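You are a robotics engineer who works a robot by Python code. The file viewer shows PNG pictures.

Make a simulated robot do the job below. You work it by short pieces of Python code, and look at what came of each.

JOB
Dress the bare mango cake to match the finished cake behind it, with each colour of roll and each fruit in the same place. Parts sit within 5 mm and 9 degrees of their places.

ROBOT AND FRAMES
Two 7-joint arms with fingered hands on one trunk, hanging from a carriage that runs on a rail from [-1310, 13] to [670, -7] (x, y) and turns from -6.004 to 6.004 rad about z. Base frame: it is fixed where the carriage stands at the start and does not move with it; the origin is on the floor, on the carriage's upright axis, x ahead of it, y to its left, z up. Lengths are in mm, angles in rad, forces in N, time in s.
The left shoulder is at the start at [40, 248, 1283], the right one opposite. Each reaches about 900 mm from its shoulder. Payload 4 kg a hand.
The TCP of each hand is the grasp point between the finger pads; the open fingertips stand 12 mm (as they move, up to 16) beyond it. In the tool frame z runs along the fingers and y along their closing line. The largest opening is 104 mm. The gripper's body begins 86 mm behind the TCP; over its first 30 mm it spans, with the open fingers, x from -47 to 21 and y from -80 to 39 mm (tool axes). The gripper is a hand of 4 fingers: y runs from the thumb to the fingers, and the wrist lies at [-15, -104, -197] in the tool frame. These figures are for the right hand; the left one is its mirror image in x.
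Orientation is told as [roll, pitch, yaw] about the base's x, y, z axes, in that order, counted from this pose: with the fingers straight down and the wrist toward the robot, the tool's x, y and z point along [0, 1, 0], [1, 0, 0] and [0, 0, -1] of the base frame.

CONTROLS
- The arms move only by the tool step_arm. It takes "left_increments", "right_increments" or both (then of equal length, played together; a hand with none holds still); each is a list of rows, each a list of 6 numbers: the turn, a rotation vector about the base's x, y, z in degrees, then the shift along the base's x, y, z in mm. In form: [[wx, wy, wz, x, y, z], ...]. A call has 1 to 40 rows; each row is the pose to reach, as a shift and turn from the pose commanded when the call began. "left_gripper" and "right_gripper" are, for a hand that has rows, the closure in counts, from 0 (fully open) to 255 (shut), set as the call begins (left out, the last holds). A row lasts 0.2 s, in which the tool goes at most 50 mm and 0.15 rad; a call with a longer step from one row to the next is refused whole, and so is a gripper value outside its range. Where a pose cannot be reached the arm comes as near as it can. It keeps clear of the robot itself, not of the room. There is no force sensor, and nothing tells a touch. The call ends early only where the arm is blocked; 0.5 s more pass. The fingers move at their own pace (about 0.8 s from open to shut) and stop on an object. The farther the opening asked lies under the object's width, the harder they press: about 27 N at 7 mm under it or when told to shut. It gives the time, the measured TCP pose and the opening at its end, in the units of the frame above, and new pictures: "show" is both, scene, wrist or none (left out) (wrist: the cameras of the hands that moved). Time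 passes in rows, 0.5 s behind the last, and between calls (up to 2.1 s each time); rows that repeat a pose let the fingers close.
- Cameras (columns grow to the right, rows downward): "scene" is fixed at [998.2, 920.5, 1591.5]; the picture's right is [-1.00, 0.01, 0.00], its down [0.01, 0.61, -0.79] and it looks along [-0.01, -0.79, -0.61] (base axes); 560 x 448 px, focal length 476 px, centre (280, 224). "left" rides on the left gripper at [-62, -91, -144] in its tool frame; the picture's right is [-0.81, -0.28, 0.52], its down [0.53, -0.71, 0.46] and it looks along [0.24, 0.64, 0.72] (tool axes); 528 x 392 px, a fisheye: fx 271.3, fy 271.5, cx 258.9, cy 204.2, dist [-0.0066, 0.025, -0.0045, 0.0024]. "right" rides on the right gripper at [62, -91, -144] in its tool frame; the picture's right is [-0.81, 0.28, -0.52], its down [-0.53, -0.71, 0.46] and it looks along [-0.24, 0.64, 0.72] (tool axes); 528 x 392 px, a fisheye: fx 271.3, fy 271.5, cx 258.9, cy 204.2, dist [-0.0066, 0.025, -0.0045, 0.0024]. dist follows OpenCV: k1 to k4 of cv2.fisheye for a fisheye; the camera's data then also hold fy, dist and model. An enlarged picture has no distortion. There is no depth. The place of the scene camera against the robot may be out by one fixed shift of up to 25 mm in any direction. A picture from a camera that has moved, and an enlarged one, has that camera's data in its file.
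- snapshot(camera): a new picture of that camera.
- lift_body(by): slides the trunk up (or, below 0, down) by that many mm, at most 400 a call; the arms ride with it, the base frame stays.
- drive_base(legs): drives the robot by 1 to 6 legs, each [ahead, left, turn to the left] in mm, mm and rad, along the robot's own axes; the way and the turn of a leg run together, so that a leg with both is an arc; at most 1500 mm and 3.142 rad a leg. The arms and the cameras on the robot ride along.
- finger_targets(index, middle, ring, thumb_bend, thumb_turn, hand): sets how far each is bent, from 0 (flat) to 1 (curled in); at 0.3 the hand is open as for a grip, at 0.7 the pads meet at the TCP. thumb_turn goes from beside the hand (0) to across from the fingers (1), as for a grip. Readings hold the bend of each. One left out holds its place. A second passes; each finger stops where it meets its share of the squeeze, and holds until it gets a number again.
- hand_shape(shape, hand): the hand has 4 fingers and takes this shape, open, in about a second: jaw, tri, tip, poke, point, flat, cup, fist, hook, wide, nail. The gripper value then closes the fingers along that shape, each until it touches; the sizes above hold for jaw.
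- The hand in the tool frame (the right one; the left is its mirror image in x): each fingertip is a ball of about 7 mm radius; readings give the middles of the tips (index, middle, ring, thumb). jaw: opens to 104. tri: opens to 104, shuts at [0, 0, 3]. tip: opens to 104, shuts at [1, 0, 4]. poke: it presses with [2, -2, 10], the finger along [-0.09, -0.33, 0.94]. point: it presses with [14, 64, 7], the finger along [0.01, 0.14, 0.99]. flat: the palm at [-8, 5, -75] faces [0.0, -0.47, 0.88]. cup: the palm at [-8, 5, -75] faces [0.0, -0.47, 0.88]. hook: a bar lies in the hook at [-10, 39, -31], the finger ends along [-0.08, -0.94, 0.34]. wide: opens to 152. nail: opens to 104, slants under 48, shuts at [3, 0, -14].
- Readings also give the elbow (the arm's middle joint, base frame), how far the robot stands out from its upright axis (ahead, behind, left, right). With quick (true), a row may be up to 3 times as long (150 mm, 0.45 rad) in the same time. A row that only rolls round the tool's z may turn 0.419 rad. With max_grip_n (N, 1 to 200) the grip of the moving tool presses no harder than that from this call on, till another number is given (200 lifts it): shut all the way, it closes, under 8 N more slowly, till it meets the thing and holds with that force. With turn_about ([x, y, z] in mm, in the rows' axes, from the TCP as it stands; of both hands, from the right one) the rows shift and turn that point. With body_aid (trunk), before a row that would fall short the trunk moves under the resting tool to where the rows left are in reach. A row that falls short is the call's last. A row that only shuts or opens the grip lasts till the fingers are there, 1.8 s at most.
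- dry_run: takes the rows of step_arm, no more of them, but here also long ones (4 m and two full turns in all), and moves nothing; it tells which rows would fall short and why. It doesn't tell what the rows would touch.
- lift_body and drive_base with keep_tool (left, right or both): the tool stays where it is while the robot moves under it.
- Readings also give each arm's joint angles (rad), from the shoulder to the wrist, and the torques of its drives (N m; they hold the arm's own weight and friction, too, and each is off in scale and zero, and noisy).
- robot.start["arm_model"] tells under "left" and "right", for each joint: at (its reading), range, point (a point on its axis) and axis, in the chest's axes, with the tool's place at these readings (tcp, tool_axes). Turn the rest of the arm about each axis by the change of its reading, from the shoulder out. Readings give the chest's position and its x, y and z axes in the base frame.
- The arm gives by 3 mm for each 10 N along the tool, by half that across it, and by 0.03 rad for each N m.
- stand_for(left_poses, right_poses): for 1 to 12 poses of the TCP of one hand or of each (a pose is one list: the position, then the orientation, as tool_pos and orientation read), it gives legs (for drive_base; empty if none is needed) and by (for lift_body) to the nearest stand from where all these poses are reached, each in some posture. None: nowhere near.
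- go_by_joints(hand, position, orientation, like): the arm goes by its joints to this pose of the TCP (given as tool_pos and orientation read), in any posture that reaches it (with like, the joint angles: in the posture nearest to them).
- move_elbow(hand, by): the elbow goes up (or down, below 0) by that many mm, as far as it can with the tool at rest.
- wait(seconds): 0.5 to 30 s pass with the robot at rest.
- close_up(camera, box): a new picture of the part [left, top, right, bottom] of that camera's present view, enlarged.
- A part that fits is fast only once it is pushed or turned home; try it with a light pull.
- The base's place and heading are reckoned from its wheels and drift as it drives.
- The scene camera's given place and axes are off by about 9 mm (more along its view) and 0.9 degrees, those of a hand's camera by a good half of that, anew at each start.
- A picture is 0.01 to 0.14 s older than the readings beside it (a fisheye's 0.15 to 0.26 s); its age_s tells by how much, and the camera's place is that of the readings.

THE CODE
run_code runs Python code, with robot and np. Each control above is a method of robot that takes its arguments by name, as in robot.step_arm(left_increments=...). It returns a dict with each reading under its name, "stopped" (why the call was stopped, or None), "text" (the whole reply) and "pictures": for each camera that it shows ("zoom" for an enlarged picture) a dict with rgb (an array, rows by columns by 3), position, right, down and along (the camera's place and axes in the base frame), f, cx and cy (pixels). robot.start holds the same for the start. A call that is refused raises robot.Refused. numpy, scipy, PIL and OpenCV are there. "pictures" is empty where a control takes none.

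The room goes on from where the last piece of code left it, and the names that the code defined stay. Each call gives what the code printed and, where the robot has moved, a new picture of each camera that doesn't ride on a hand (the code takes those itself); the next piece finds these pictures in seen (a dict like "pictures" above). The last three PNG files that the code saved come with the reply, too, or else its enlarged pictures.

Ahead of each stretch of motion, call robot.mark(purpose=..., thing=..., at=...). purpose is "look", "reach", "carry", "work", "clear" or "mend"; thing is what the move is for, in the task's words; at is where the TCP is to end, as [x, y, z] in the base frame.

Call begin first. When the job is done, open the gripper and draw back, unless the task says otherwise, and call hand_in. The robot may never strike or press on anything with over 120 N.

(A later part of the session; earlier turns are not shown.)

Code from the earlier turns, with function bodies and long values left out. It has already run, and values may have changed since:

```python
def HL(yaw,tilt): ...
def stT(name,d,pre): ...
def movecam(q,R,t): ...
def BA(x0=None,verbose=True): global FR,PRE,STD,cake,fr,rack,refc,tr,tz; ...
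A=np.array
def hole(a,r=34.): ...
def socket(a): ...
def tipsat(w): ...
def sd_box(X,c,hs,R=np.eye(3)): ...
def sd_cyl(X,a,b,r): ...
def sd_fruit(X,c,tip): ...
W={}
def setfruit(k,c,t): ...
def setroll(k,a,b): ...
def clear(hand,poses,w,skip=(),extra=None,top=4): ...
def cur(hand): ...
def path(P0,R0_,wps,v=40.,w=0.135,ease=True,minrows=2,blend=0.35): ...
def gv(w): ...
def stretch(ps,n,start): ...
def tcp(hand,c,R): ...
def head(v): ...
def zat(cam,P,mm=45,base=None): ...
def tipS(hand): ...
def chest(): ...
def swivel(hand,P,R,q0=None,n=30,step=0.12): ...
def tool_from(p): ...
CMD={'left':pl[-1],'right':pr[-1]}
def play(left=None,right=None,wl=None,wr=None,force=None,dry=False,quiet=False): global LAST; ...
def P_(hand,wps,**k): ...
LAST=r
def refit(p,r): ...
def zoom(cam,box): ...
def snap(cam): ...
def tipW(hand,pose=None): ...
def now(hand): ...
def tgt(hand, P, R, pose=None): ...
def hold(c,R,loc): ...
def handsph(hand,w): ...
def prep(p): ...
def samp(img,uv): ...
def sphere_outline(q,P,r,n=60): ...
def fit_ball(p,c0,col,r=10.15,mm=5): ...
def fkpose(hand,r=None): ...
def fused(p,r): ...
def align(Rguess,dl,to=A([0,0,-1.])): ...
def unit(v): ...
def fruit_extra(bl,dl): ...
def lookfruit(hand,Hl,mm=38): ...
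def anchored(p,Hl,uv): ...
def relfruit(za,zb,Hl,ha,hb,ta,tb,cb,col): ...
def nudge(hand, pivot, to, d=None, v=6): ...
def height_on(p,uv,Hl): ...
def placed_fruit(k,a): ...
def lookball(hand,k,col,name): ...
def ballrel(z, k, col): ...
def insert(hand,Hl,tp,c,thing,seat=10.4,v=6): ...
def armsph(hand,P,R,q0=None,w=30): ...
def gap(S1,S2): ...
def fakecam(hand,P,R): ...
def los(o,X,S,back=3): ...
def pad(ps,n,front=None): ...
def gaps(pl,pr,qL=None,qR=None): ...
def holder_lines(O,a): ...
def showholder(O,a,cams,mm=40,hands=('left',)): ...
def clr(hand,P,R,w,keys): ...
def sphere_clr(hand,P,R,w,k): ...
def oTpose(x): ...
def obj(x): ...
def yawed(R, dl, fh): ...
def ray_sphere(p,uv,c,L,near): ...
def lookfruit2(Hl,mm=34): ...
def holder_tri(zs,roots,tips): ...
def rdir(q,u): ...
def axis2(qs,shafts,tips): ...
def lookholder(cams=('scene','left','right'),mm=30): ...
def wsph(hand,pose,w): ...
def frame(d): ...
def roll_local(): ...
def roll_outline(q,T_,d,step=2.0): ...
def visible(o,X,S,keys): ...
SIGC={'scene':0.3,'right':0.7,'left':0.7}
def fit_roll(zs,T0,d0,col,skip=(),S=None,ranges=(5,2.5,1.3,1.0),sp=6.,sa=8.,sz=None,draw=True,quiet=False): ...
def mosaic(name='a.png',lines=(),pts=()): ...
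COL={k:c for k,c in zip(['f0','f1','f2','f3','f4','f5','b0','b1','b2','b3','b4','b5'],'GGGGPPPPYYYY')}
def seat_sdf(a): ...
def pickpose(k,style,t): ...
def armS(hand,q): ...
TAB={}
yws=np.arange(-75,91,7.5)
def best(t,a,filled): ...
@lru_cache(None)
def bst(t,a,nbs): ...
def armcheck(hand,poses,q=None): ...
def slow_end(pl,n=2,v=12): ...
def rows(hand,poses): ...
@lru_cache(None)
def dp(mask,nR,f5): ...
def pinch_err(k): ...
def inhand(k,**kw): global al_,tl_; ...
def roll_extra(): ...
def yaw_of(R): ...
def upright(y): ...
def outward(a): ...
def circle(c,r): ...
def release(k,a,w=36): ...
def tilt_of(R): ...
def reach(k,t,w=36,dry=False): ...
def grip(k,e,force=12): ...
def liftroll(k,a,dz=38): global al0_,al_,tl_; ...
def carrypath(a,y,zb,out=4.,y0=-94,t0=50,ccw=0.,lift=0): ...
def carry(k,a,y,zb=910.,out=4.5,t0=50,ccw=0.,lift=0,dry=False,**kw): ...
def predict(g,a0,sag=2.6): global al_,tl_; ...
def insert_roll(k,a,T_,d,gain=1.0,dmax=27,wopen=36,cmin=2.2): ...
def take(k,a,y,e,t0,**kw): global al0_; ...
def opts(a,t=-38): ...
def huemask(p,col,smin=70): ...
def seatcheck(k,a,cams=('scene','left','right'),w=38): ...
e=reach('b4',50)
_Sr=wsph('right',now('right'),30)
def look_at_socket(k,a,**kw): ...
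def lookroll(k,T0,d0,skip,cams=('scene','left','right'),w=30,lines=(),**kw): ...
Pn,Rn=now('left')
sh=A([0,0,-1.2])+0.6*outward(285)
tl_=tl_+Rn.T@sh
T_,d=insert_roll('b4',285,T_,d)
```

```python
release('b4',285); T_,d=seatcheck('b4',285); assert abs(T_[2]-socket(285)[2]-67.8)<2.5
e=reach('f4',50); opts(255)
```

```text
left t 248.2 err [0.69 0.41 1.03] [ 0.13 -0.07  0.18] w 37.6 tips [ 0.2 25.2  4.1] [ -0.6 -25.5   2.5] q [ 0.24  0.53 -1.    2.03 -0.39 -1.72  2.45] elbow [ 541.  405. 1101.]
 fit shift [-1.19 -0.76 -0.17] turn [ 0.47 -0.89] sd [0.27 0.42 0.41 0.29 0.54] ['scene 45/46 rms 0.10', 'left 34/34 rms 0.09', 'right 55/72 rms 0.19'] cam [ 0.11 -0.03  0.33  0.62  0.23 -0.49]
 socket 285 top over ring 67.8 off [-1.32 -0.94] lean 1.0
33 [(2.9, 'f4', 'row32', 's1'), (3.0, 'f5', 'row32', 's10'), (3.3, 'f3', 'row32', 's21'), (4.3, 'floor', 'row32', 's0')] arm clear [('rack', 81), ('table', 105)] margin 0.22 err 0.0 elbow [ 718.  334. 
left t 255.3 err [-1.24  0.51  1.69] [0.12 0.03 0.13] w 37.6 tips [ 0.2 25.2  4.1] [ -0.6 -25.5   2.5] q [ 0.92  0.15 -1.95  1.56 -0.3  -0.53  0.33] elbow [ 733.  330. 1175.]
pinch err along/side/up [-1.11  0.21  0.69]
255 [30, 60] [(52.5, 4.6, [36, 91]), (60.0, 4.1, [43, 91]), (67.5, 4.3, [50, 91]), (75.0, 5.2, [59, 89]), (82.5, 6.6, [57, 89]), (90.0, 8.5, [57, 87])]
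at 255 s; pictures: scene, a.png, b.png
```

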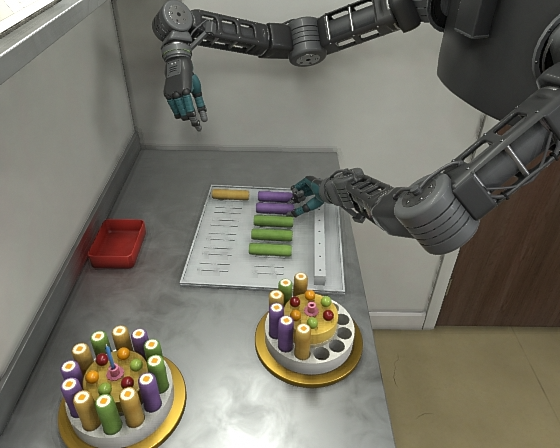

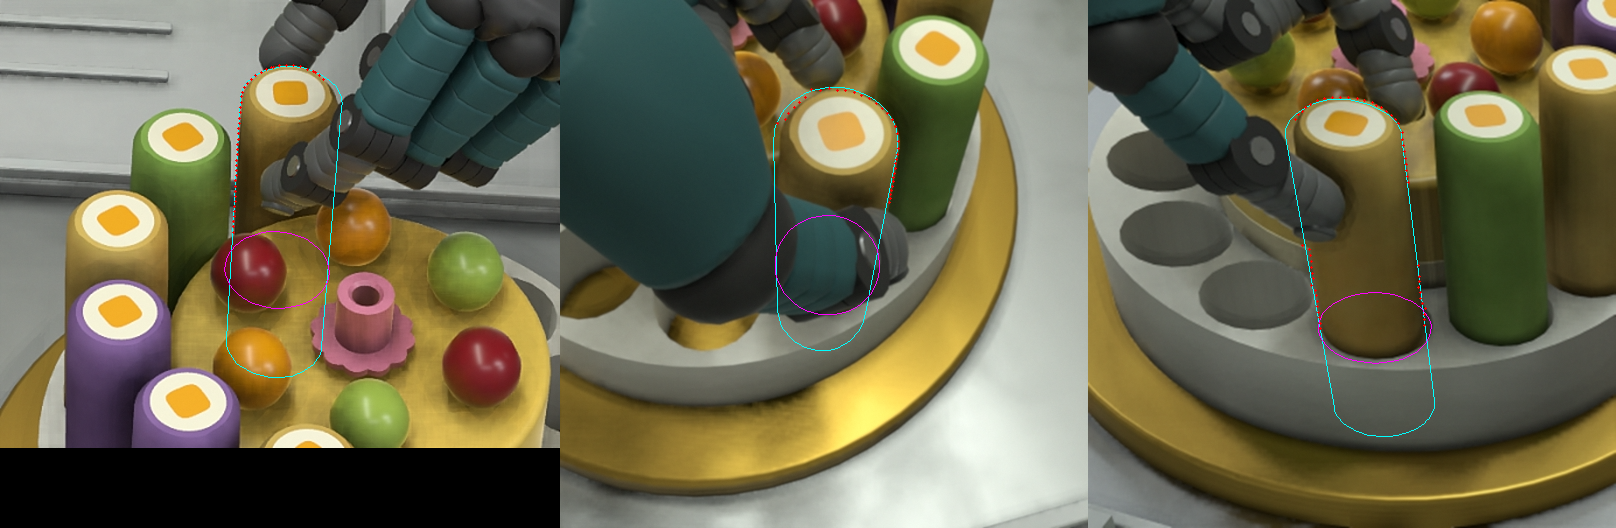

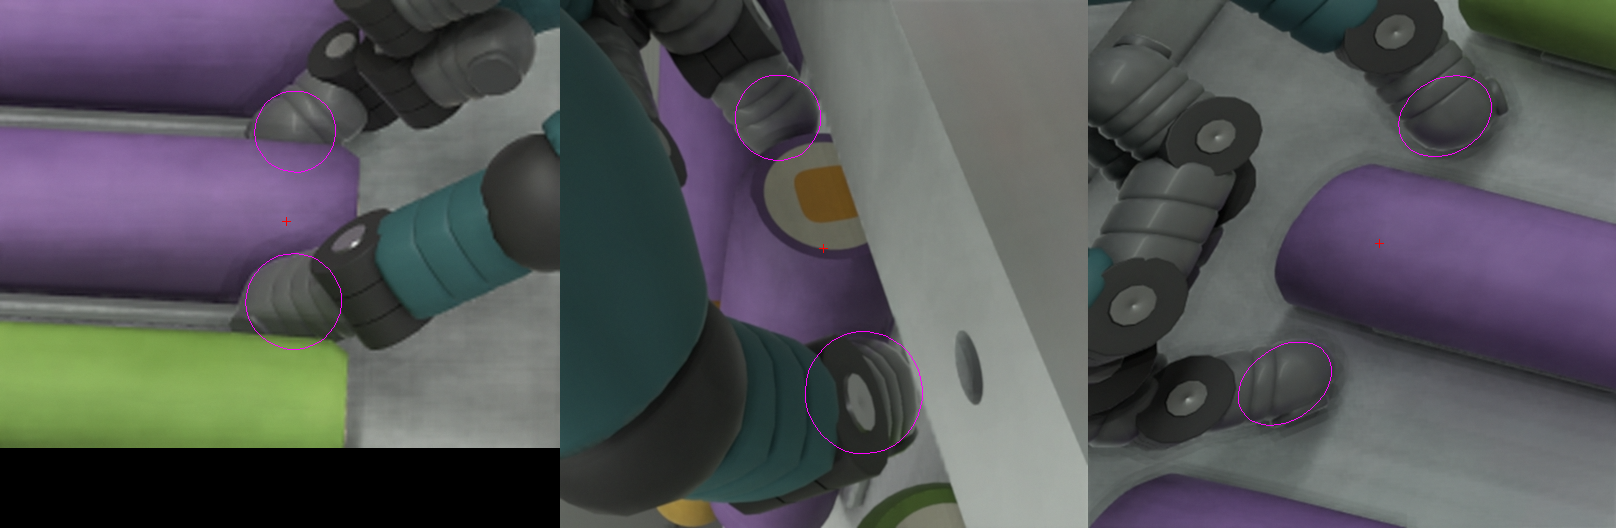

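```python
T_,d=take('f4',255,78,e,50,ccw=-1.0)
```

```text
left t 256.4 err [-1.24  0.81  1.59] [0.12 0.03 0.13] w 24.0 tips [-0.2 16.9  3. ] [ -0.1 -20.3   3.1] q [ 0.92  0.15 -1.95  1.56 -0.3  -0.53  0.33] elbow [ 733.  330. 1175.]
 at grasp [ 0.08 -1.    5.27] [0.64 0.   0.77]
33 [(4.0, 'cake', 'row29', 's83'), (8.0, 's285', 'row29', 's78'), (14.6, 'poT', 'row29', 's80')] arm clear [('rack', 98), ('table', 123)] margin 0.10 err 0.0 elbow [ 492.  429. 
left t 263.2 err [ 0.33  0.18 -0.83] [-0.04 -0.19 -0.13] w 23.1 tips [-1.5 17.4  3.9] [ -1.3 -18.5   2.9] q [ 0.24  0.73 -1.04  2.26 -0.33 -1.67  2.41] elbow [ 521.  453. 1133.]
 fit shift [-0.64  1.81  1.66] turn [1.13 0.1 ] sd [0.27 0.43 0.4  0.08 0.12] ['scene 68/89 rms 0.10', 'left 67/71 rms 0.17', 'right 98/130 rms 0.16'] cam [-0.19 -0.03  0.06  1.07 -0.8  -1.67]
 in hand: top [-7.23  0.6  -6.34] dir [0.59 0.   0.81] turned 1.1 deg
 bottom - socket: out 2.6 ccw 0.3 up 8.5 | lean out -0.0 ccw 1.3 deg
at 263 s; pictures: scene, a.png
```

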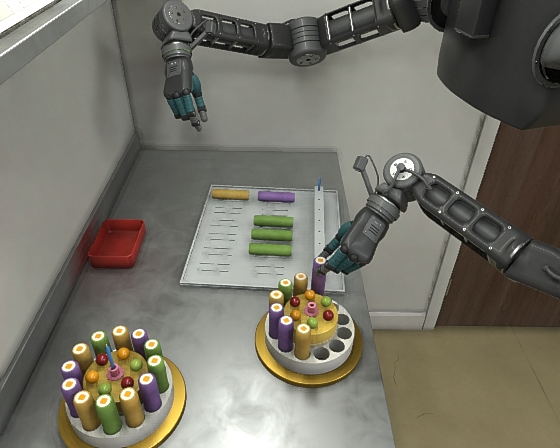

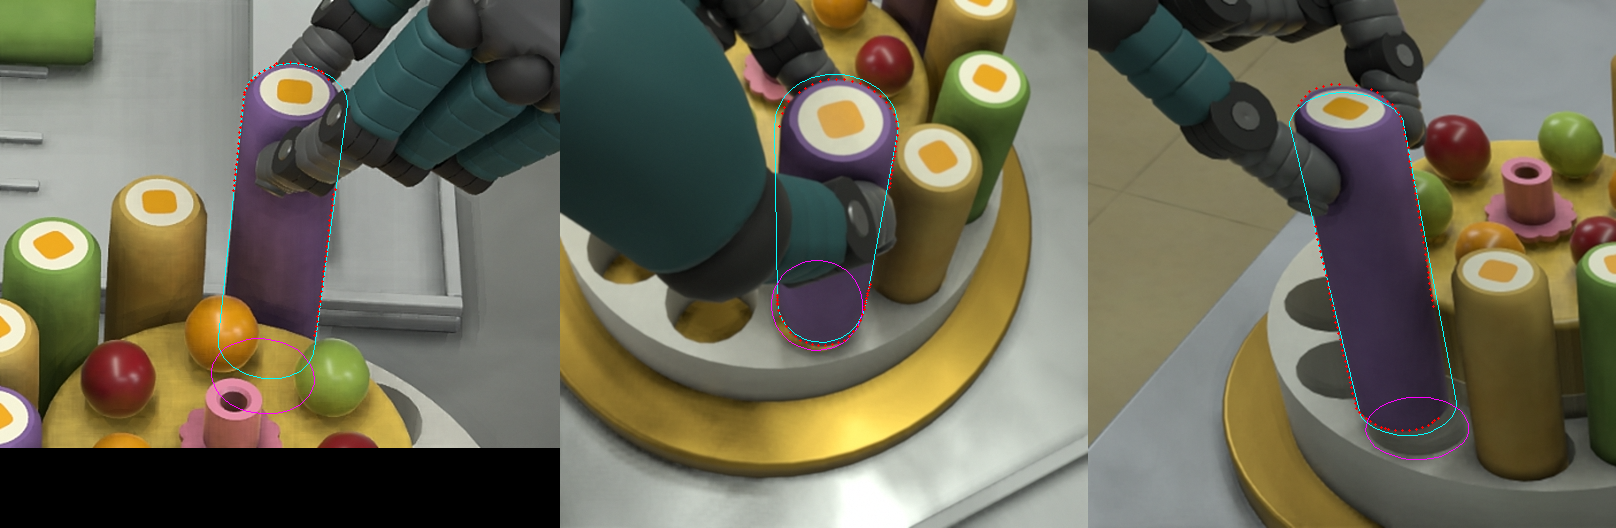

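```python
Pn,Rn=now('left'); sh=A([0,0,-0.6])+0.6*outward(255); T_=T_+sh; tl_=tl_+Rn.T@sh
SIGC['right']=1.2
T_,d=insert_roll('f4',255,T_,d)
```

```text
depth 24 [(2.6, 'poT', 'row0', 's0'), (15.3, 'pgF', 'row0', 's12')]
left t 265.1 err [ 0.08  1.37 -0.65] [-0.06 -0.16 -0.08] w 22.1 tips [-1.5 17.4  3.9] [ -0.3 -18.5   3.1] q [ 0.21  0.72 -1.05  2.18 -0.34 -1.61  2.43] elbow [ 514.  451. 1131.]
 fit shift [-0.08 -0.07 -0.29] turn [ 0.19 -0.18] sd [0.29 0.47 0.48 0.25 0.42] ['scene 40/52 rms 0.19', 'left 34/36 rms 0.05', 'right 64/85 rms 0.37'] cam [-0.12 -0.05 -0.19  0.59 -0.76 -2.04]
 now: top off [-0.57  0.74] depth 24.4 lean 0.3
at 265 s; pictures: scene, a.png
```

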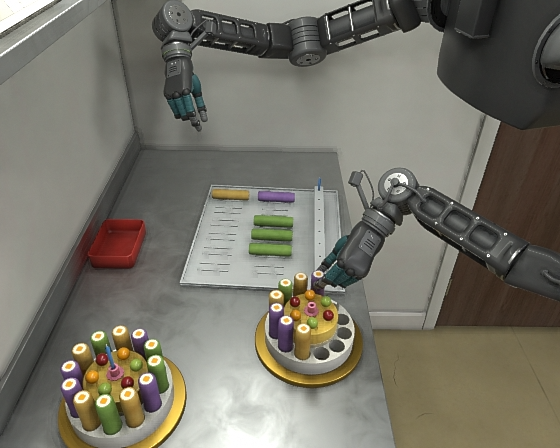

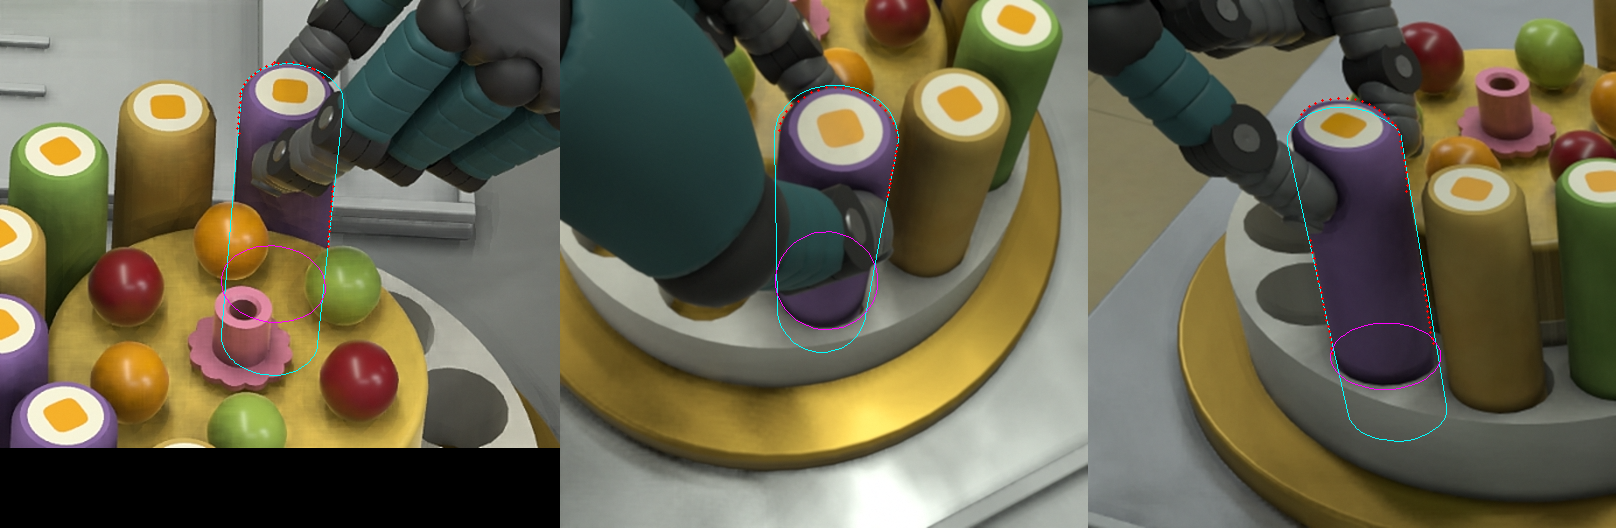

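```python
release('f4',255); T_,d=seatcheck('f4',255); assert abs(T_[2]-socket(255)[2]-67.8)<2.5
e=reach('f1',50); opts(225)
```

```text
left t 266.4 err [ 0.08  1.57 -0.75] [-0.06 -0.16 -0.08] w 35.7 tips [ 0.1 25.3  4.7] [ -0.3 -25.8   2.5] q [ 0.21  0.72 -1.05  2.18 -0.34 -1.61  2.43] elbow [ 514.  451. 1131.]
 fit shift [-0.59  0.95 -0.24] turn [1.14 0.48] sd [0.29 0.47 0.48 0.32 0.51] ['scene 31/44 rms 0.11', 'left 33/33 rms 0.07', 'right 66/77 rms 0.35'] cam [-0.03 -0.05 -0.2   0.19 -0.2  -1.1 ]
 socket 255 top over ring 67.8 off [-0.83  1.1 ] lean 1.2
32 [(2.9, 'f1', 'row31', 's1'), (3.8, 'f2', 'row31', 's10'), (4.3, 'floor', 'row31', 's0'), (9.6, 's255', 'row0', 's0')] arm clear [('s255', 49), ('s285', 74)] margin 0.22 err 0.0 elbow [ 647.  453. 11
left t 273.3 err [-1.32  1.17  2.39] [-0.04  0.27 -0.09] w 35.8 tips [ 0.1 25.3  4.7] [ -0.3 -25.8   2.5] q [ 0.84  0.62 -1.75  1.74 -0.2  -0.23  0.03] elbow [ 654.  454. 1188.]
pinch err along/side/up [-1.14  1.02  0.87]
225 [30, 60] [(22.5, 5.2, [22, 89]), (30.0, 8.5, [24, 85]), (37.5, 7.2, [28, 87]), (45.0, 5.6, [40, 89]), (52.5, 4.5, [47, 89]), (60.0, 4.1, [54, 91]), (67.5, 4.3, [64, 91]), (75.0, 5.2, [66, 91]), (82.5, 6.7, [64, 91]), (90.0, 8.6, [66, 89])]
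at 273 s; pictures: scene, a.png, b.png
```

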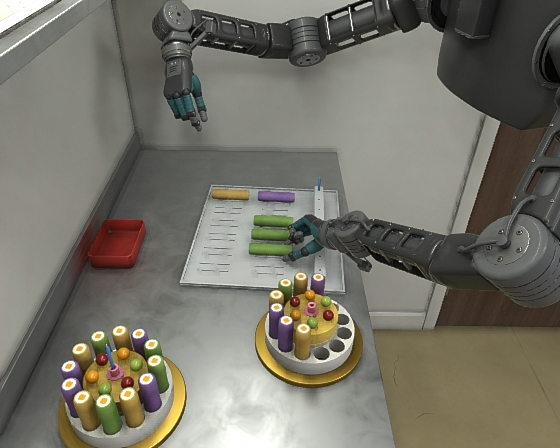

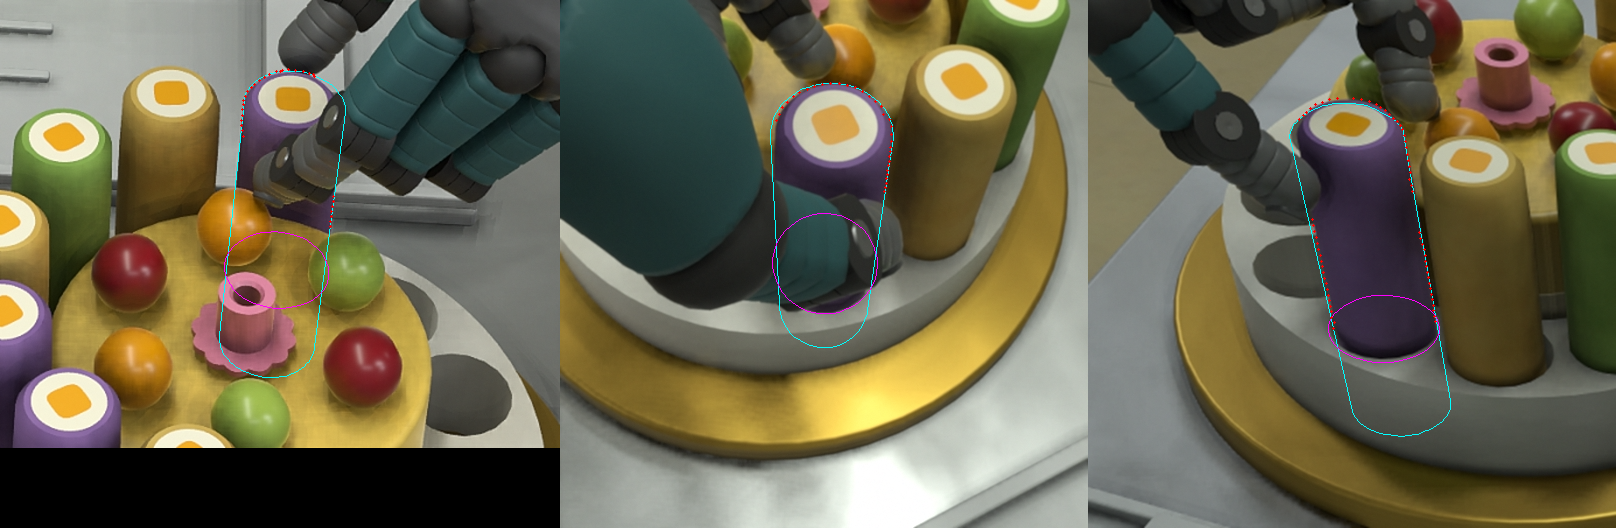

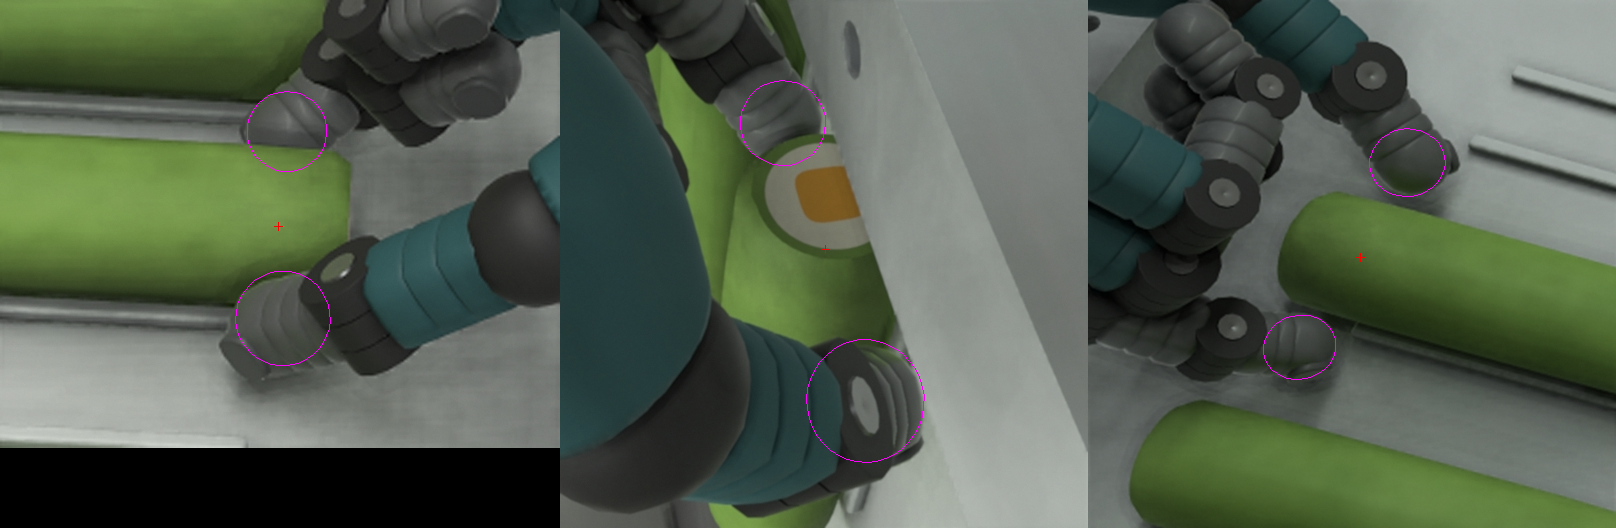

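```python
predict.__defaults__=(3.1,)
T_,d=take('f1',225,42,e,50,ccw=-1.2)
```

```text
left t 274.4 err [-1.42  0.67  2.39] [-0.04  0.27  0.03] w 22.0 tips [ 0.  17.3  4. ] [  0.  -20.2   3.5] q [ 0.84  0.62 -1.75  1.74 -0.2  -0.24  0.03] elbow [ 654.  454. 1188.]
 at grasp [ 0.26 -0.75  5.08] [ 0.65 -0.    0.76]
29 [(4.0, 'cake', 'row25', 's83'), (7.7, 's255', 'row21', 's83'), (14.1, 'pgF', 'row25', 's80')] arm clear [('s255', 59), ('s285', 82)] margin 0.00 err 7.5 elbow [ 473.  550. 12
Traceback (most recent call last):
  File "code162", line 2, in <module>
    T_,d=take('f1',225,42,e,50,ccw=-1.2)
         ~~~~^^^^^^^^^^^^^^^^^^^^^^^^^^^
  File "code144", line 6, in take
    return carry(k,a,y,t0=t0,lift=36,**kw)
  File "code140", line 11, in carry
    assert c[0][0]>2 and armcheck.res[0]>5 and armcheck.res[2]<2
           ^^^^^^^^^^^^^^^^^^^^^^^^^^^^^^^^^^^^^^^^^^^^^^^^^^^^^
AssertionError
at 274 s; pictures: scene
```

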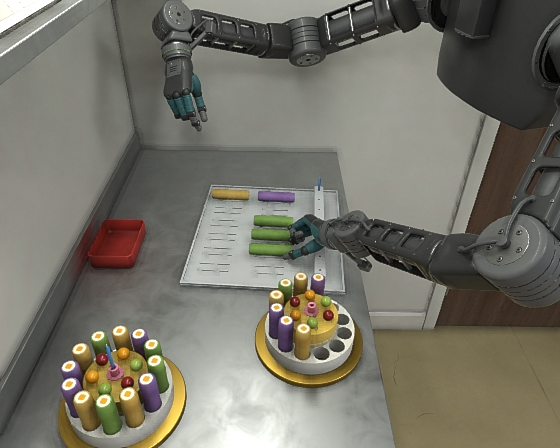

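```python
CP=dict(ztop=1080,otop=0,zmid=1066,dmid=A([0,0,0.]))
def carrypath(a,y,zb,out=4.,y0=-94,t0=50,ccw=0.,lift=0):
    Rq=upright(y); B=socket(a)+out*outward(a)+ccw*np.cross([0,0,1],outward(a)); B[2]=zb; hv=hold(B+[0,0,100],Rq,tl_); Pc,Rc=CMD['left']
    top=hv[0]+CP['otop']*outward(a); top[2]=CP['ztop']
    p1=Pc+[0,0,0]; p1[2]=max(Pc[2]+25,965); mid=(p1+top)/2+CP['dmid']; mid[2]=CP['zmid']
    wps=([(Pc+[0,0,lift],Rc)] if lift else [])+[(p1,HL(y0+0.08*(y-y0),t0-6)),(mid,HL((y0+y)/2,(t0-35)/2)),(top,Rq),hv]
    return P_('left',wps,w=0.14,v=38),hv
print([j['range'] for j in robot.start['arm_model']['left']['joints']] if 'joints' in robot.start['arm_model']['left'] else robot.start['arm_model']['left'].keys())
pl,hv=carrypath(225,42,910,4.5,ccw=-1.2,lift=36); q=None
for i in range(3,len(pl),3):
    s=armcheck('left',pl[i-3:i],q); q=armcheck.q; print(i,s[s.index('margin'):])
for zt,ot,zm in((1080,0,1066),(1035,10,1020),(1025,12,1000)):
    CP.update(ztop=zt,otop=ot,zmid=zm); carry('f1',225,42,t0=50,ccw=-1.2,lift=36,dry=True); print(play(left=carrypath(225,42,910,4.5,ccw=-1.2,lift=36)[0],dry=True)['text'][:150].split('\n')[0])
```

```text
dict_keys(['at', 'range', 'point', 'axis', 'slides', 'tcp', 'tool_axes'])
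3 margin 0.54 err 0.0 elbow [ 675.  471. 1231.] q [ 1.02  0.64 -1.8   1.98  0.04 -0.54  0.09]
6 margin 0.38 err 0.0 elbow [ 658.  488. 1238.] q [ 1.    0.73 -1.67  2.13  0.21 -0.8   0.28]
9 margin 0.28 err 0.0 elbow [ 642.  504. 1249.] q [ 1.    0.8  -1.53  2.24  0.41 -1.02  0.51]
12 margin 0.21 err 0.0 elbow [ 623.  520. 1263.] q [ 0.99  0.89 -1.39  2.3   0.6  -1.17  0.76]
15 margin 0.12 err 0.0 elbow [ 566.  542. 1267.] q [ 0.85  1.06 -1.3   2.39  0.47 -1.08  1.13]
18 margin 0.05 err 0.0 elbow [ 515.  554. 1281.] q [ 0.7   1.21 -1.21  2.47  0.31 -1.01  1.57]
21 margin 0.00 err 7.5 elbow [ 477.  560. 1301.] q [ 0.55  1.34 -1.15  2.51  0.14 -0.99  2.06]
24 margin 0.00 err 2.8 elbow [ 473.  552. 1276.] q [ 0.41  1.28 -1.2   2.4  -0.11 -0.93  2.28]
29 [(4.0, 'cake', 'row25', 's83'), (7.7, 's255', 'row21', 's83'), (14.1, 'pgF', 'row25', 's80')] arm clear [('s255', 59), ('s285', 82)] margin 0.00 err 7.5 elbow [ 473.  550. 12
left hand would fall short: row 21, 22 (row 21: joint 4 at its end (1 is at the shoulder); short by 10.0 mm and 0.122 rad; another posture of the arm 
26 [(-12.9, 's255', 'row13', 's83'), (4.0, 'cake', 'row22', 's83'), (5.8, 's285', 'row10', 's83')] arm clear [('s255', 59), ('s285', 82)] margin 0.06 err 0.0 elbow [ 467.  547. 12
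every row is in reach
26 [(-11.5, 's255', 'row13', 's83'), (4.0, 'cake', 'row22', 's83'), (7.0, 's285', 'row10', 's83')] arm clear [('s255', 58), ('s285', 82)] margin 0.09 err 0.0 elbow [ 464.  546. 12
every row is in reach
at 274 s; pictures: scene
```

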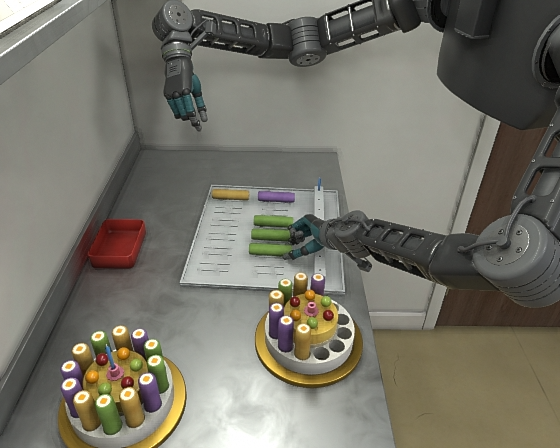

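```python
import itertools
def search(a,y,t0=50,ccw=0.,out=4.5,grid=None,n=4):
    res=[]; sk=[k for k in W if k in('cake','floor','table','wall','redbox','ref','rim') or k[0] in 'fb']
    for zt,ot,zm,dx,dy in itertools.product(*(grid or ((1030,1050,1065,1080),(0,15),(1020,1045,1066),(0,-30),(0,-40)))):
        CP.update(ztop=zt,otop=ot,zmid=zm,dmid=A([dx,dy,0.])); pl,hv=carrypath(a,y,910,out,t0=t0,ccw=ccw,lift=36)
        free=[p for p in pl[2:] if np.linalg.norm((p[0]-hv[0])[:2])>ot+6]
        c=clear('left',free,25,extra=roll_extra(),skip=sk,top=1)[0]
        if c[0]<10: continue
        armcheck('left',pl); mg=armcheck.res[1]
        res.append((round(min(mg,0.12)*100+min(c[0],22)*0.3-len(pl)*0.6,1),(zt,ot,zm,dx,dy),round(mg,2),c[:2],len(pl)))
    res.sort(reverse=True)
    for r_ in res[:n]: print(a,y,r_)
    if res: zt,ot,zm,dx,dy=res[0][1]; CP.update(ztop=zt,otop=ot,zmid=zm,dmid=A([dx,dy,0.]))
    return res
search(225,75,ccw=-1.2); search(225,32,ccw=-1.2);
```

```text
225 75 (np.float64(-4.1), (1030, 15, 1020, -30, -40), np.float64(0.07), (16.8, 's255'), 27)
225 75 (np.float64(-4.5), (1030, 15, 1020, 0, -40), np.float64(0.08), (13.2, 's255'), 27)
225 75 (np.float64(-5.1), (1030, 15, 1045, 0, -40), np.float64(0.07), (13.2, 's255'), 27)
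225 75 (np.float64(-5.4), (1030, 15, 1045, -30, -40), np.float64(0.06), (16.8, 's255'), 27)
225 32 (np.float64(-1.1), (1030, 15, 1020, -30, -40), np.float64(0.09), (12.2, 's255'), 23)
225 32 (np.float64(-2.0), (1030, 15, 1045, -30, -40), np.float64(0.08), (12.2, 's255'), 23)
225 32 (np.float64(-3.3), (1030, 15, 1066, -30, -40), np.float64(0.07), (12.2, 's255'), 23)
225 32 (np.float64(-5.3), (1050, 15, 1020, -30, -40), np.float64(0.05), (12.1, 's255'), 23)
at 274 s; pictures: none, as the robot has not moved
```

```python
CP.update(ztop=1030,otop=17,zmid=1020,dmid=A([-30,-45,0.]))
T_,d=carry('f1',225,35,t0=50,ccw=-1.5,lift=36)
```

```text
26 [(4.0, 'cake', 'row22', 's83'), (8.5, 's255', 'row22', 's83'), (14.1, 'pgF', 'row22', 's80')] arm clear [('s255', 59), ('s285', 82)] margin 0.07 err 0.0 elbow [ 462.  551. 12
left t 280.0 err [-2.04 -0.31  2.2 ] [-0.11  0.22  0.18] w 20.2 tips [ 0.  17.3  4. ] [  0.  -20.2   3.5] q [ 0.38  1.31 -1.17  2.35 -0.08 -0.77  2.2 ] elbow [ 468.  555. 1283.]
 fit shift [-0.76  1.17 -0.36] turn [ 0.49 -0.95] sd [0.32 0.5  0.53 0.12 0.11] ['scene 46/46 rms 0.19', 'left 69/69 rms 0.12', 'right 94/99 rms 0.24'] cam [ 0.11 -0.23 -0.03 -0.05  0.16 -1.37]
 in hand: top [-5.74 -0.93 -4.98] dir [0.61 0.02 0.79] turned 1.1 deg
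 bottom - socket: out 4.2 ccw -4.5 up 8.5 | lean out -0.9 ccw -0.3 deg
at 280 s; pictures: scene, a.png
```

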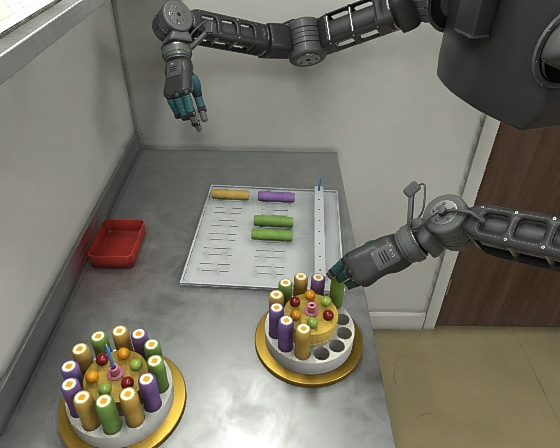

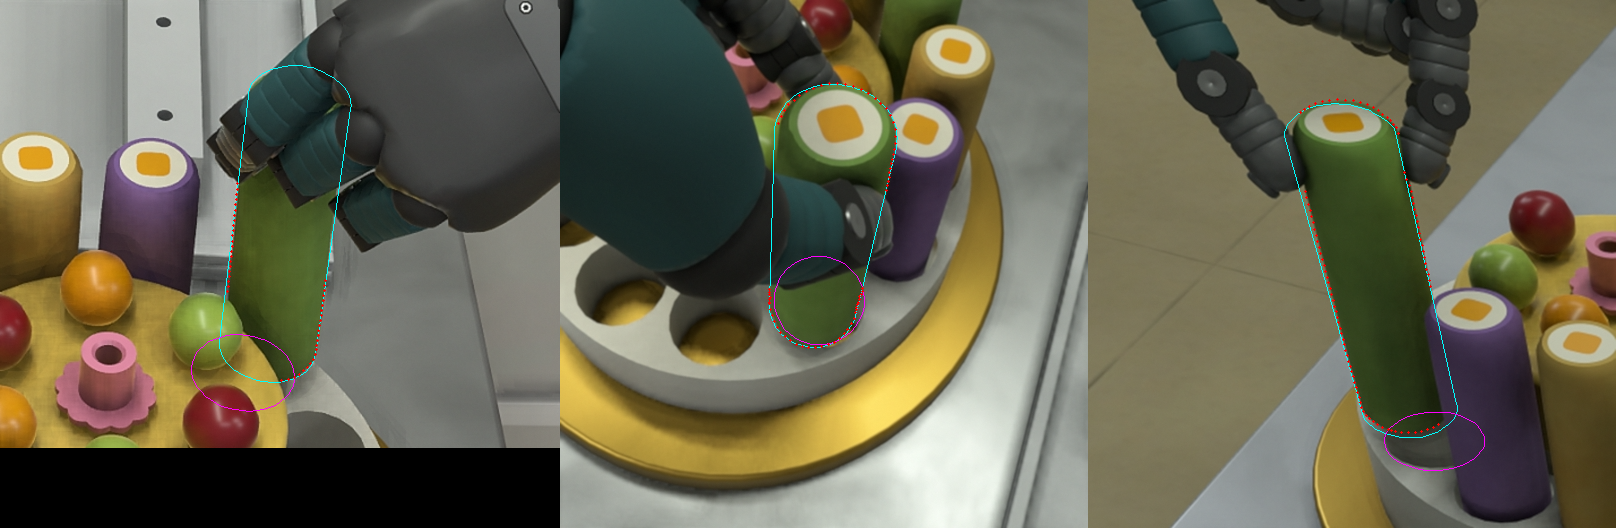

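```python
T_,d=insert_roll('f1',225,T_,d)
```

```text
depth 27 [(4.4, 'pgF', 'row0', 's0'), (9.9, 's255', 'row0', 's0')]
left t 282.0 err [-0.06 -1.04  1.43] [-0.11 -0.16  0.13] w 20.2 tips [ 0.  17.3  4. ] [  0.  -20.2   3.5] q [ 0.34  1.24 -1.18  2.24 -0.15 -0.71  2.23] elbow [ 474.  548. 1260.]
 fit shift [0.31 0.41 0.23] turn [-0.66  0.51] sd [0.67 0.61 0.89 0.66 0.76] [None, 'left 32/33 rms 0.07', 'right 50/50 rms 0.14'] cam [-0.   -0.    0.3   0.44  0.86 -1.66]
 now: top off [ 1.59 -0.86] depth 28.0 lean 0.6
at 282 s; pictures: scene, a.png
```

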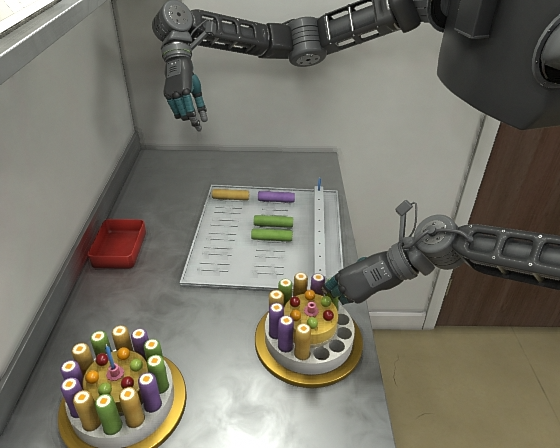

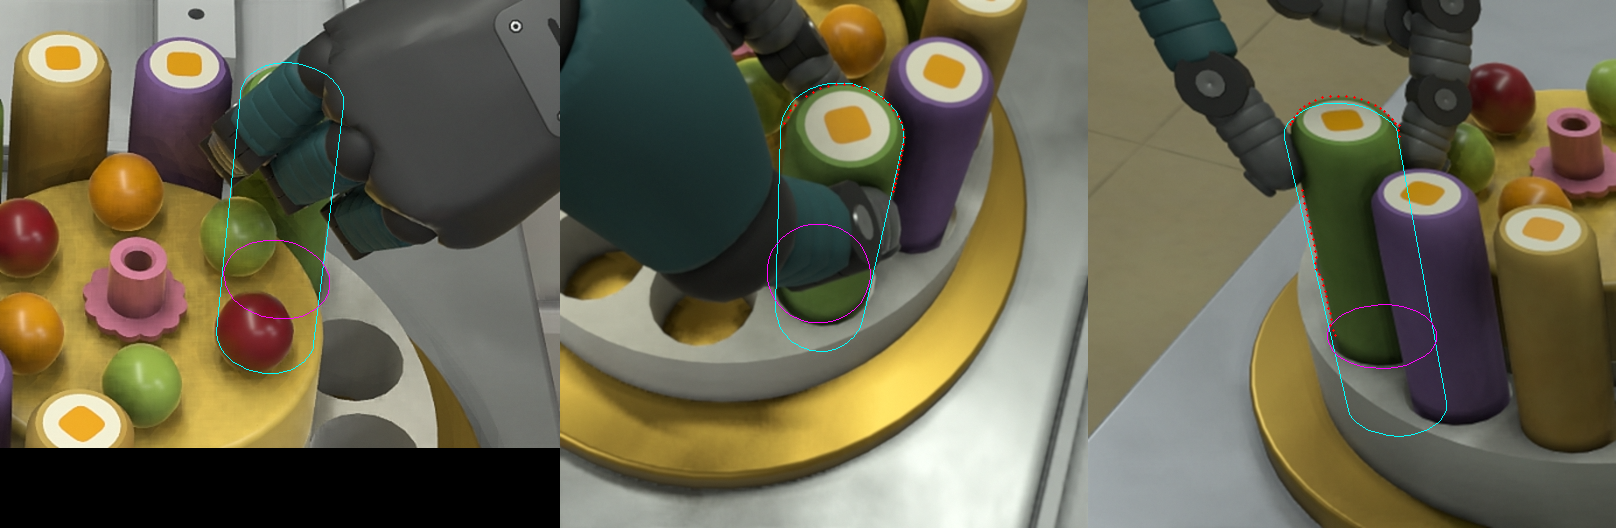

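```python
release('f1',225); T_,d=seatcheck('f1',225)
qn=A(LAST['left_joint angles']); Wsave=dict(W)
for a,t in((195,-37),(165,-55),(135,-37),(105,-37)):
    nbs=[da for da in(-60,-30,30,60) if 's%d'%((a+da)%360) in W]; tt=-38 if t>-50 else -58
    for y in yws:
        if (tt,a,y) not in TAB: continue
        c=min([TAB[tt,a,y][0]]+[TAB[tt,a,y][1][da] for da in nbs])
        if c<3.8: continue
        m=[]
        for z in(998,1035,1075):
            pp=tcp('left',A([*socket(a)[:2],z]),HL(y,t)); armcheck('left',P_('left',[pp]),qn); m.append('%.2f/%.2f'%(armcheck.res[1],armcheck.q[3]))
        print(a,y,round(c,1),TAB[tt,a,y][2],m)
    W['s%d'%a]=seat_sdf(a)
W.clear(); W.update(Wsave)
```

```text
left t 283.5 err [-0.06 -1.04  1.83] [-0.11 -0.16  0.13] w 34.5 tips [-0.3 26.7  4.7] [  0.4 -26.    3.2] q [ 0.34  1.24 -1.18  2.24 -0.15 -0.71  2.23] elbow [ 474.  548. 1260.]
 fit shift [ 0.05 -0.97 -0.91] turn [-0.09  0.34] sd [0.67 0.61 0.92 0.71 0.82] [None, 'left 31/31 rms 0.10', 'right 58/59 rms 0.11'] cam [-0.    0.    0.5   0.44  0.5  -1.37]
 socket 225 top over ring 67.1 off [ 0.08 -0.89] lean 0.4
195 -7.5 4.6 [22, 82] ['0.29/2.02', '0.28/2.09', '0.26/2.16']
195 0.0 4.1 [22, 78] ['0.29/2.08', '0.28/2.16', '0.24/2.23']
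195 7.5 4.3 [19, 78] ['0.28/2.15', '0.26/2.22', '0.21/2.29']
195 15.0 5.2 [26, 78] ['0.28/2.21', '0.23/2.29', '0.16/2.36']
195 22.5 6.6 [26, 77] ['0.25/2.26', '0.17/2.34', '0.10/2.42']
195 30.0 8.5 [31, 75] ['0.21/2.31', '0.12/2.39', '0.04/2.47']
195 37.5 10.8 [36, 77] ['0.17/2.35', '0.08/2.43', '0.00/2.51']
195 45.0 12.8 [49, 78] ['0.14/2.38', '0.05/2.46', '0.00/2.51']
195 52.5 11.6 [54, 78] ['0.12/2.39', '0.03/2.48', '0.00/2.51']
195 60.0 8.6 [61, 80] ['0.11/2.40', '0.02/2.49', '0.00/2.51']
195 67.5 5.5 [73, 80] ['0.11/2.40', '0.02/2.49', '0.00/2.51']
165 -22.5 7.3 [19, 73] ['0.00/1.57', '0.00/1.65', '0.18/1.73']
165 -15.0 5.8 [19, 73] ['0.09/1.65', '0.00/1.74', '0.29/1.82']
165 -7.5 4.7 [19, 71] ['0.30/1.74', '0.01/1.82', '0.17/1.90']
165 0.0 4.2 [21, 73] ['0.30/1.82', '0.29/1.91', '0.01/1.99']
165 7.5 4.5 [21, 71] ['0.30/1.90', '0.29/1.99', '0.28/2.07']
165 15.0 5.4 [38, 71] ['0.30/1.98', '0.28/2.07', '0.27/2.15']
165 22.5 6.8 [47, 70] ['0.00/2.05', '0.00/2.14', '0.00/2.23']
165 30.0 8.6 [57, 70] ['0.00/2.12', '0.00/2.21', '0.00/2.30']
165 37.5 5.5 [61, 71] ['0.00/2.17', '0.00/2.27', '0.00/2.36']
135 -22.5 4.3 [26, 63] ['0.30/1.69', '0.29/1.76', '0.29/1.82']
135 -15.0 10.6 [26, 63] ['0.30/1.77', '0.29/1.84', '0.28/1.90']
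135 -7.5 11.6 [28, 63] ['0.30/1.84', '0.29/1.91', '0.28/1.97']
135 0.0 8.6 [25, 64] ['0.30/1.92', '0.29/1.99', '0.28/2.05']
135 7.5 5.5 [25, 61] ['0.29/1.99', '0.28/2.06', '0.27/2.12']
105 90.0 5.0 [83, 54] ['0.24/2.21', '0.19/2.29', '0.13/2.37']
at 284 s; pictures: scene, a.png
```

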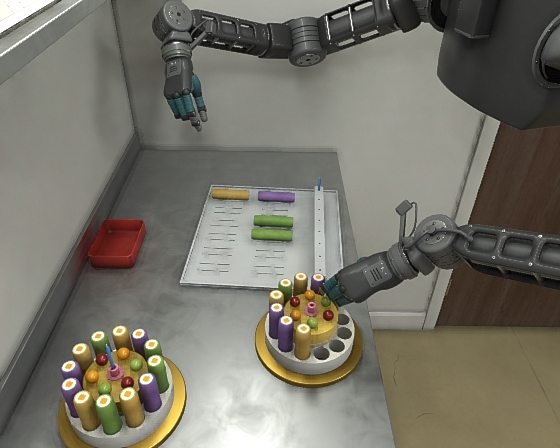

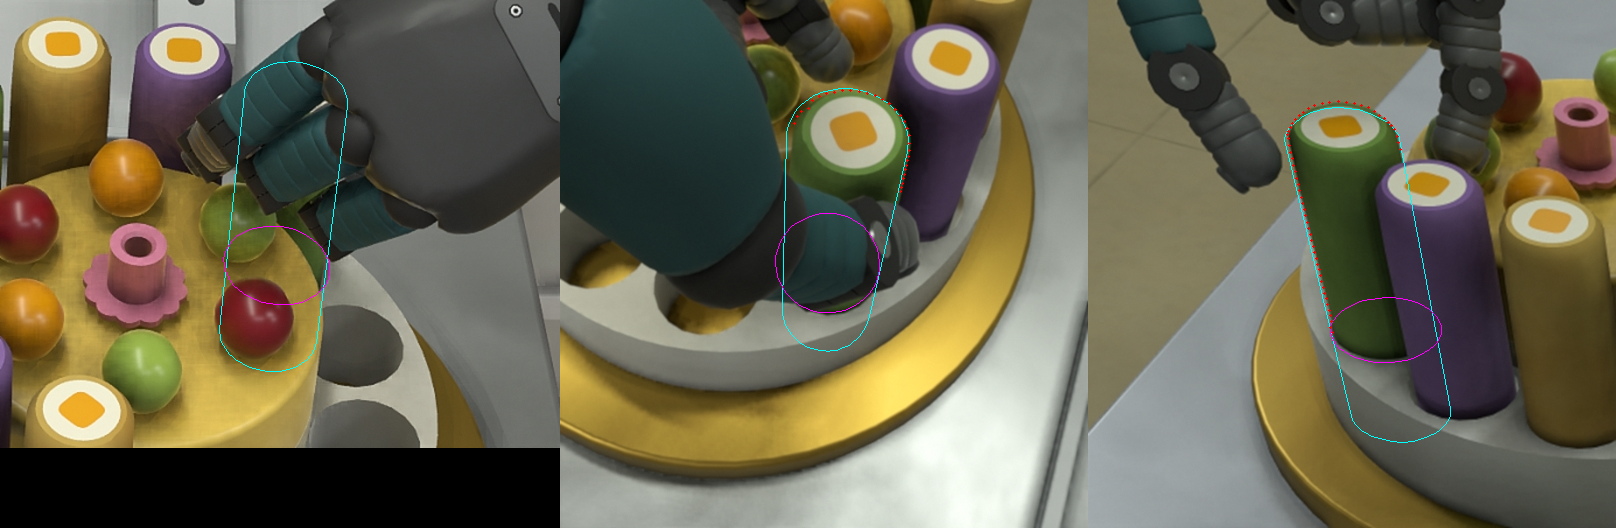

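```python
e=reach('f2',50)
Wk=W.pop('f2'); predict(A([0.2,-0.7,4.5]),A([0.643,0,0.766]))
search(195,18,ccw=-1.2,grid=((1065,1080),(0,10),(1045,1066),(0,-30),(0,-40))); W['f2']=Wk
```

```text
28 [(2.9, 'f2', 'row27', 's1'), (3.1, 'f3', 'row27', 's10'), (4.3, 'floor', 'row27', 's0'), (5.3, 's225', 'row0', 's1')] arm clear [('rack', 81), ('s225', 87)] margin 0.18 err 0.0 elbow [ 671.  420. 11
left t 289.5 err [0.28 0.75 1.29] [ 0.17 -0.09 -0.06] w 34.5 tips [-0.3 26.7  4.7] [  0.4 -26.    3.2] q [ 0.83  0.48 -1.78  1.7  -0.25 -0.34  0.08] elbow [ 678.  422. 1175.]
pinch err along/side/up [ 0.28  0.34 -0.1 ]
195 18 (np.float64(1.4), (1080, 0, 1066, 0, 0), np.float64(0.11), (11.5, 's225'), 22)
195 18 (np.float64(0.2), (1080, 0, 1066, 0, -40), np.float64(0.1), (11.5, 's225'), 22)
195 18 (np.float64(-1.2), (1080, 10, 1066, 0, 0), np.float64(0.09), (11.5, 's225'), 22)
195 18 (np.float64(-1.4), (1080, 0, 1066, -30, 0), np.float64(0.08), (11.5, 's225'), 22)
at 289 s; pictures: scene, b.png
```

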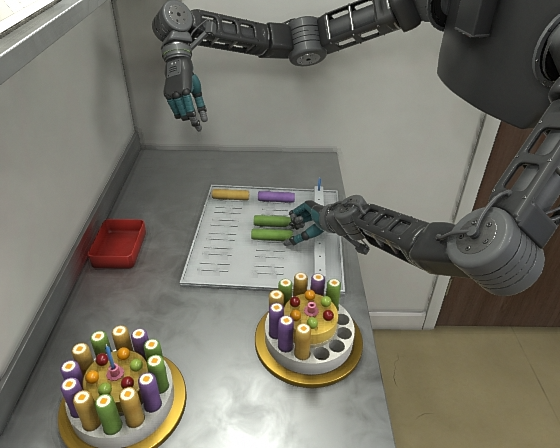

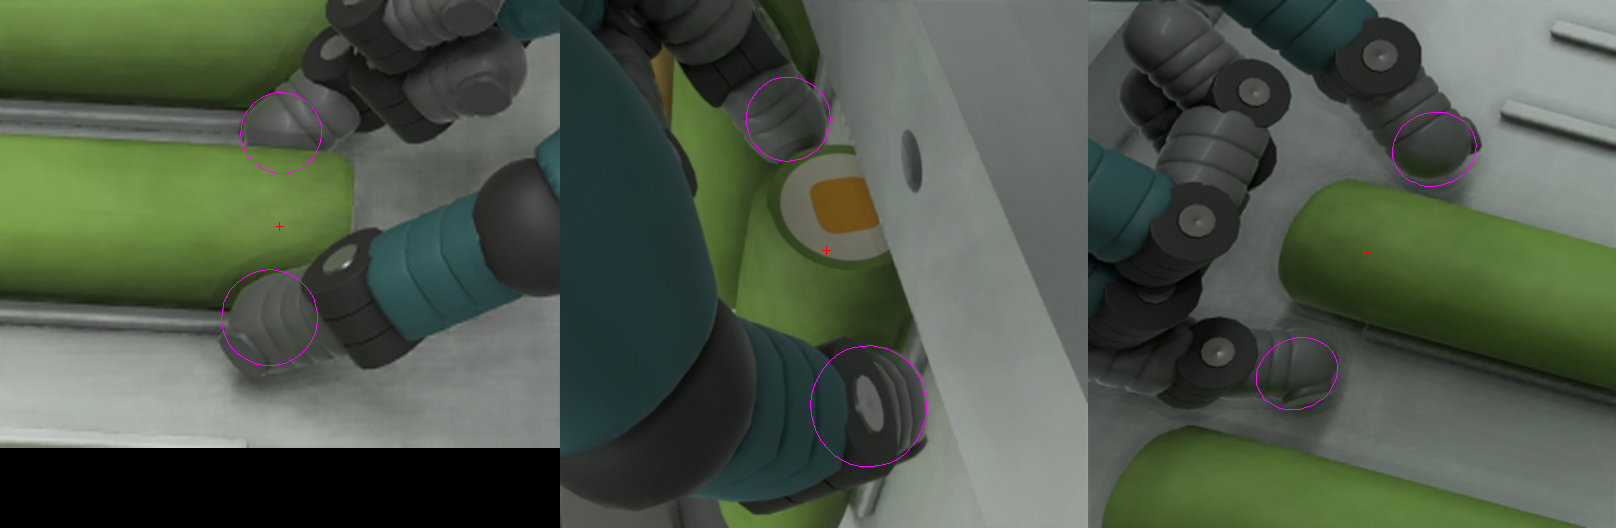

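```python
CP.update(ztop=1082,otop=0,zmid=1066,dmid=A([0,0,0.]))
T_,d=take('f2',195,19,e,50,ccw=-1.5)
```

```text
left t 290.8 err [0.28 0.55 1.29] [ 0.05 -0.08 -0.06] w 19.2 tips [-0.1 16.1  4.3] [  0.1 -20.1   2.9] q [ 0.83  0.48 -1.78  1.7  -0.25 -0.34  0.08] elbow [ 676.  419. 1174.]
 at grasp [-0.37 -1.3   3.4 ] [ 0.64 -0.    0.77]
27 [(4.0, 'cake', 'row23', 's83'), (7.4, 's225', 'row19', 's83'), (14.4, 'pgF', 'row20', 's83')] arm clear [('s225', 96), ('rack', 98)] margin 0.10 err 0.0 elbow [ 455.  564. 13
left t 296.4 err [-0.97 -0.59  1.1 ] [-0.21 -0.05  0.14] w 20.1 tips [-0.1 16.1  4.3] [  0.1 -20.1   2.9] q [ 0.65  1.46 -1.41  2.25  0.08 -0.33  1.97] elbow [ 454.  566. 1334.]
 fit shift [-1.23  2.41  0.64] turn [ 0.58 -0.6 ] sd [0.34 0.51 0.54 0.14 0.12] ['scene 48/61 rms 0.20', 'left 59/70 rms 0.15', 'right 83/86 rms 0.19'] cam [ 0.03 -0.06  0.07  0.21  0.48 -1.7 ]
 in hand: top [-5.85 -1.83 -8.3 ] dir [0.6  0.01 0.8 ] turned 0.8 deg
 bottom - socket: out 5.3 ccw -3.7 up 8.0 | lean out -0.7 ccw -0.1 deg
at 296 s; pictures: scene, a.png
```

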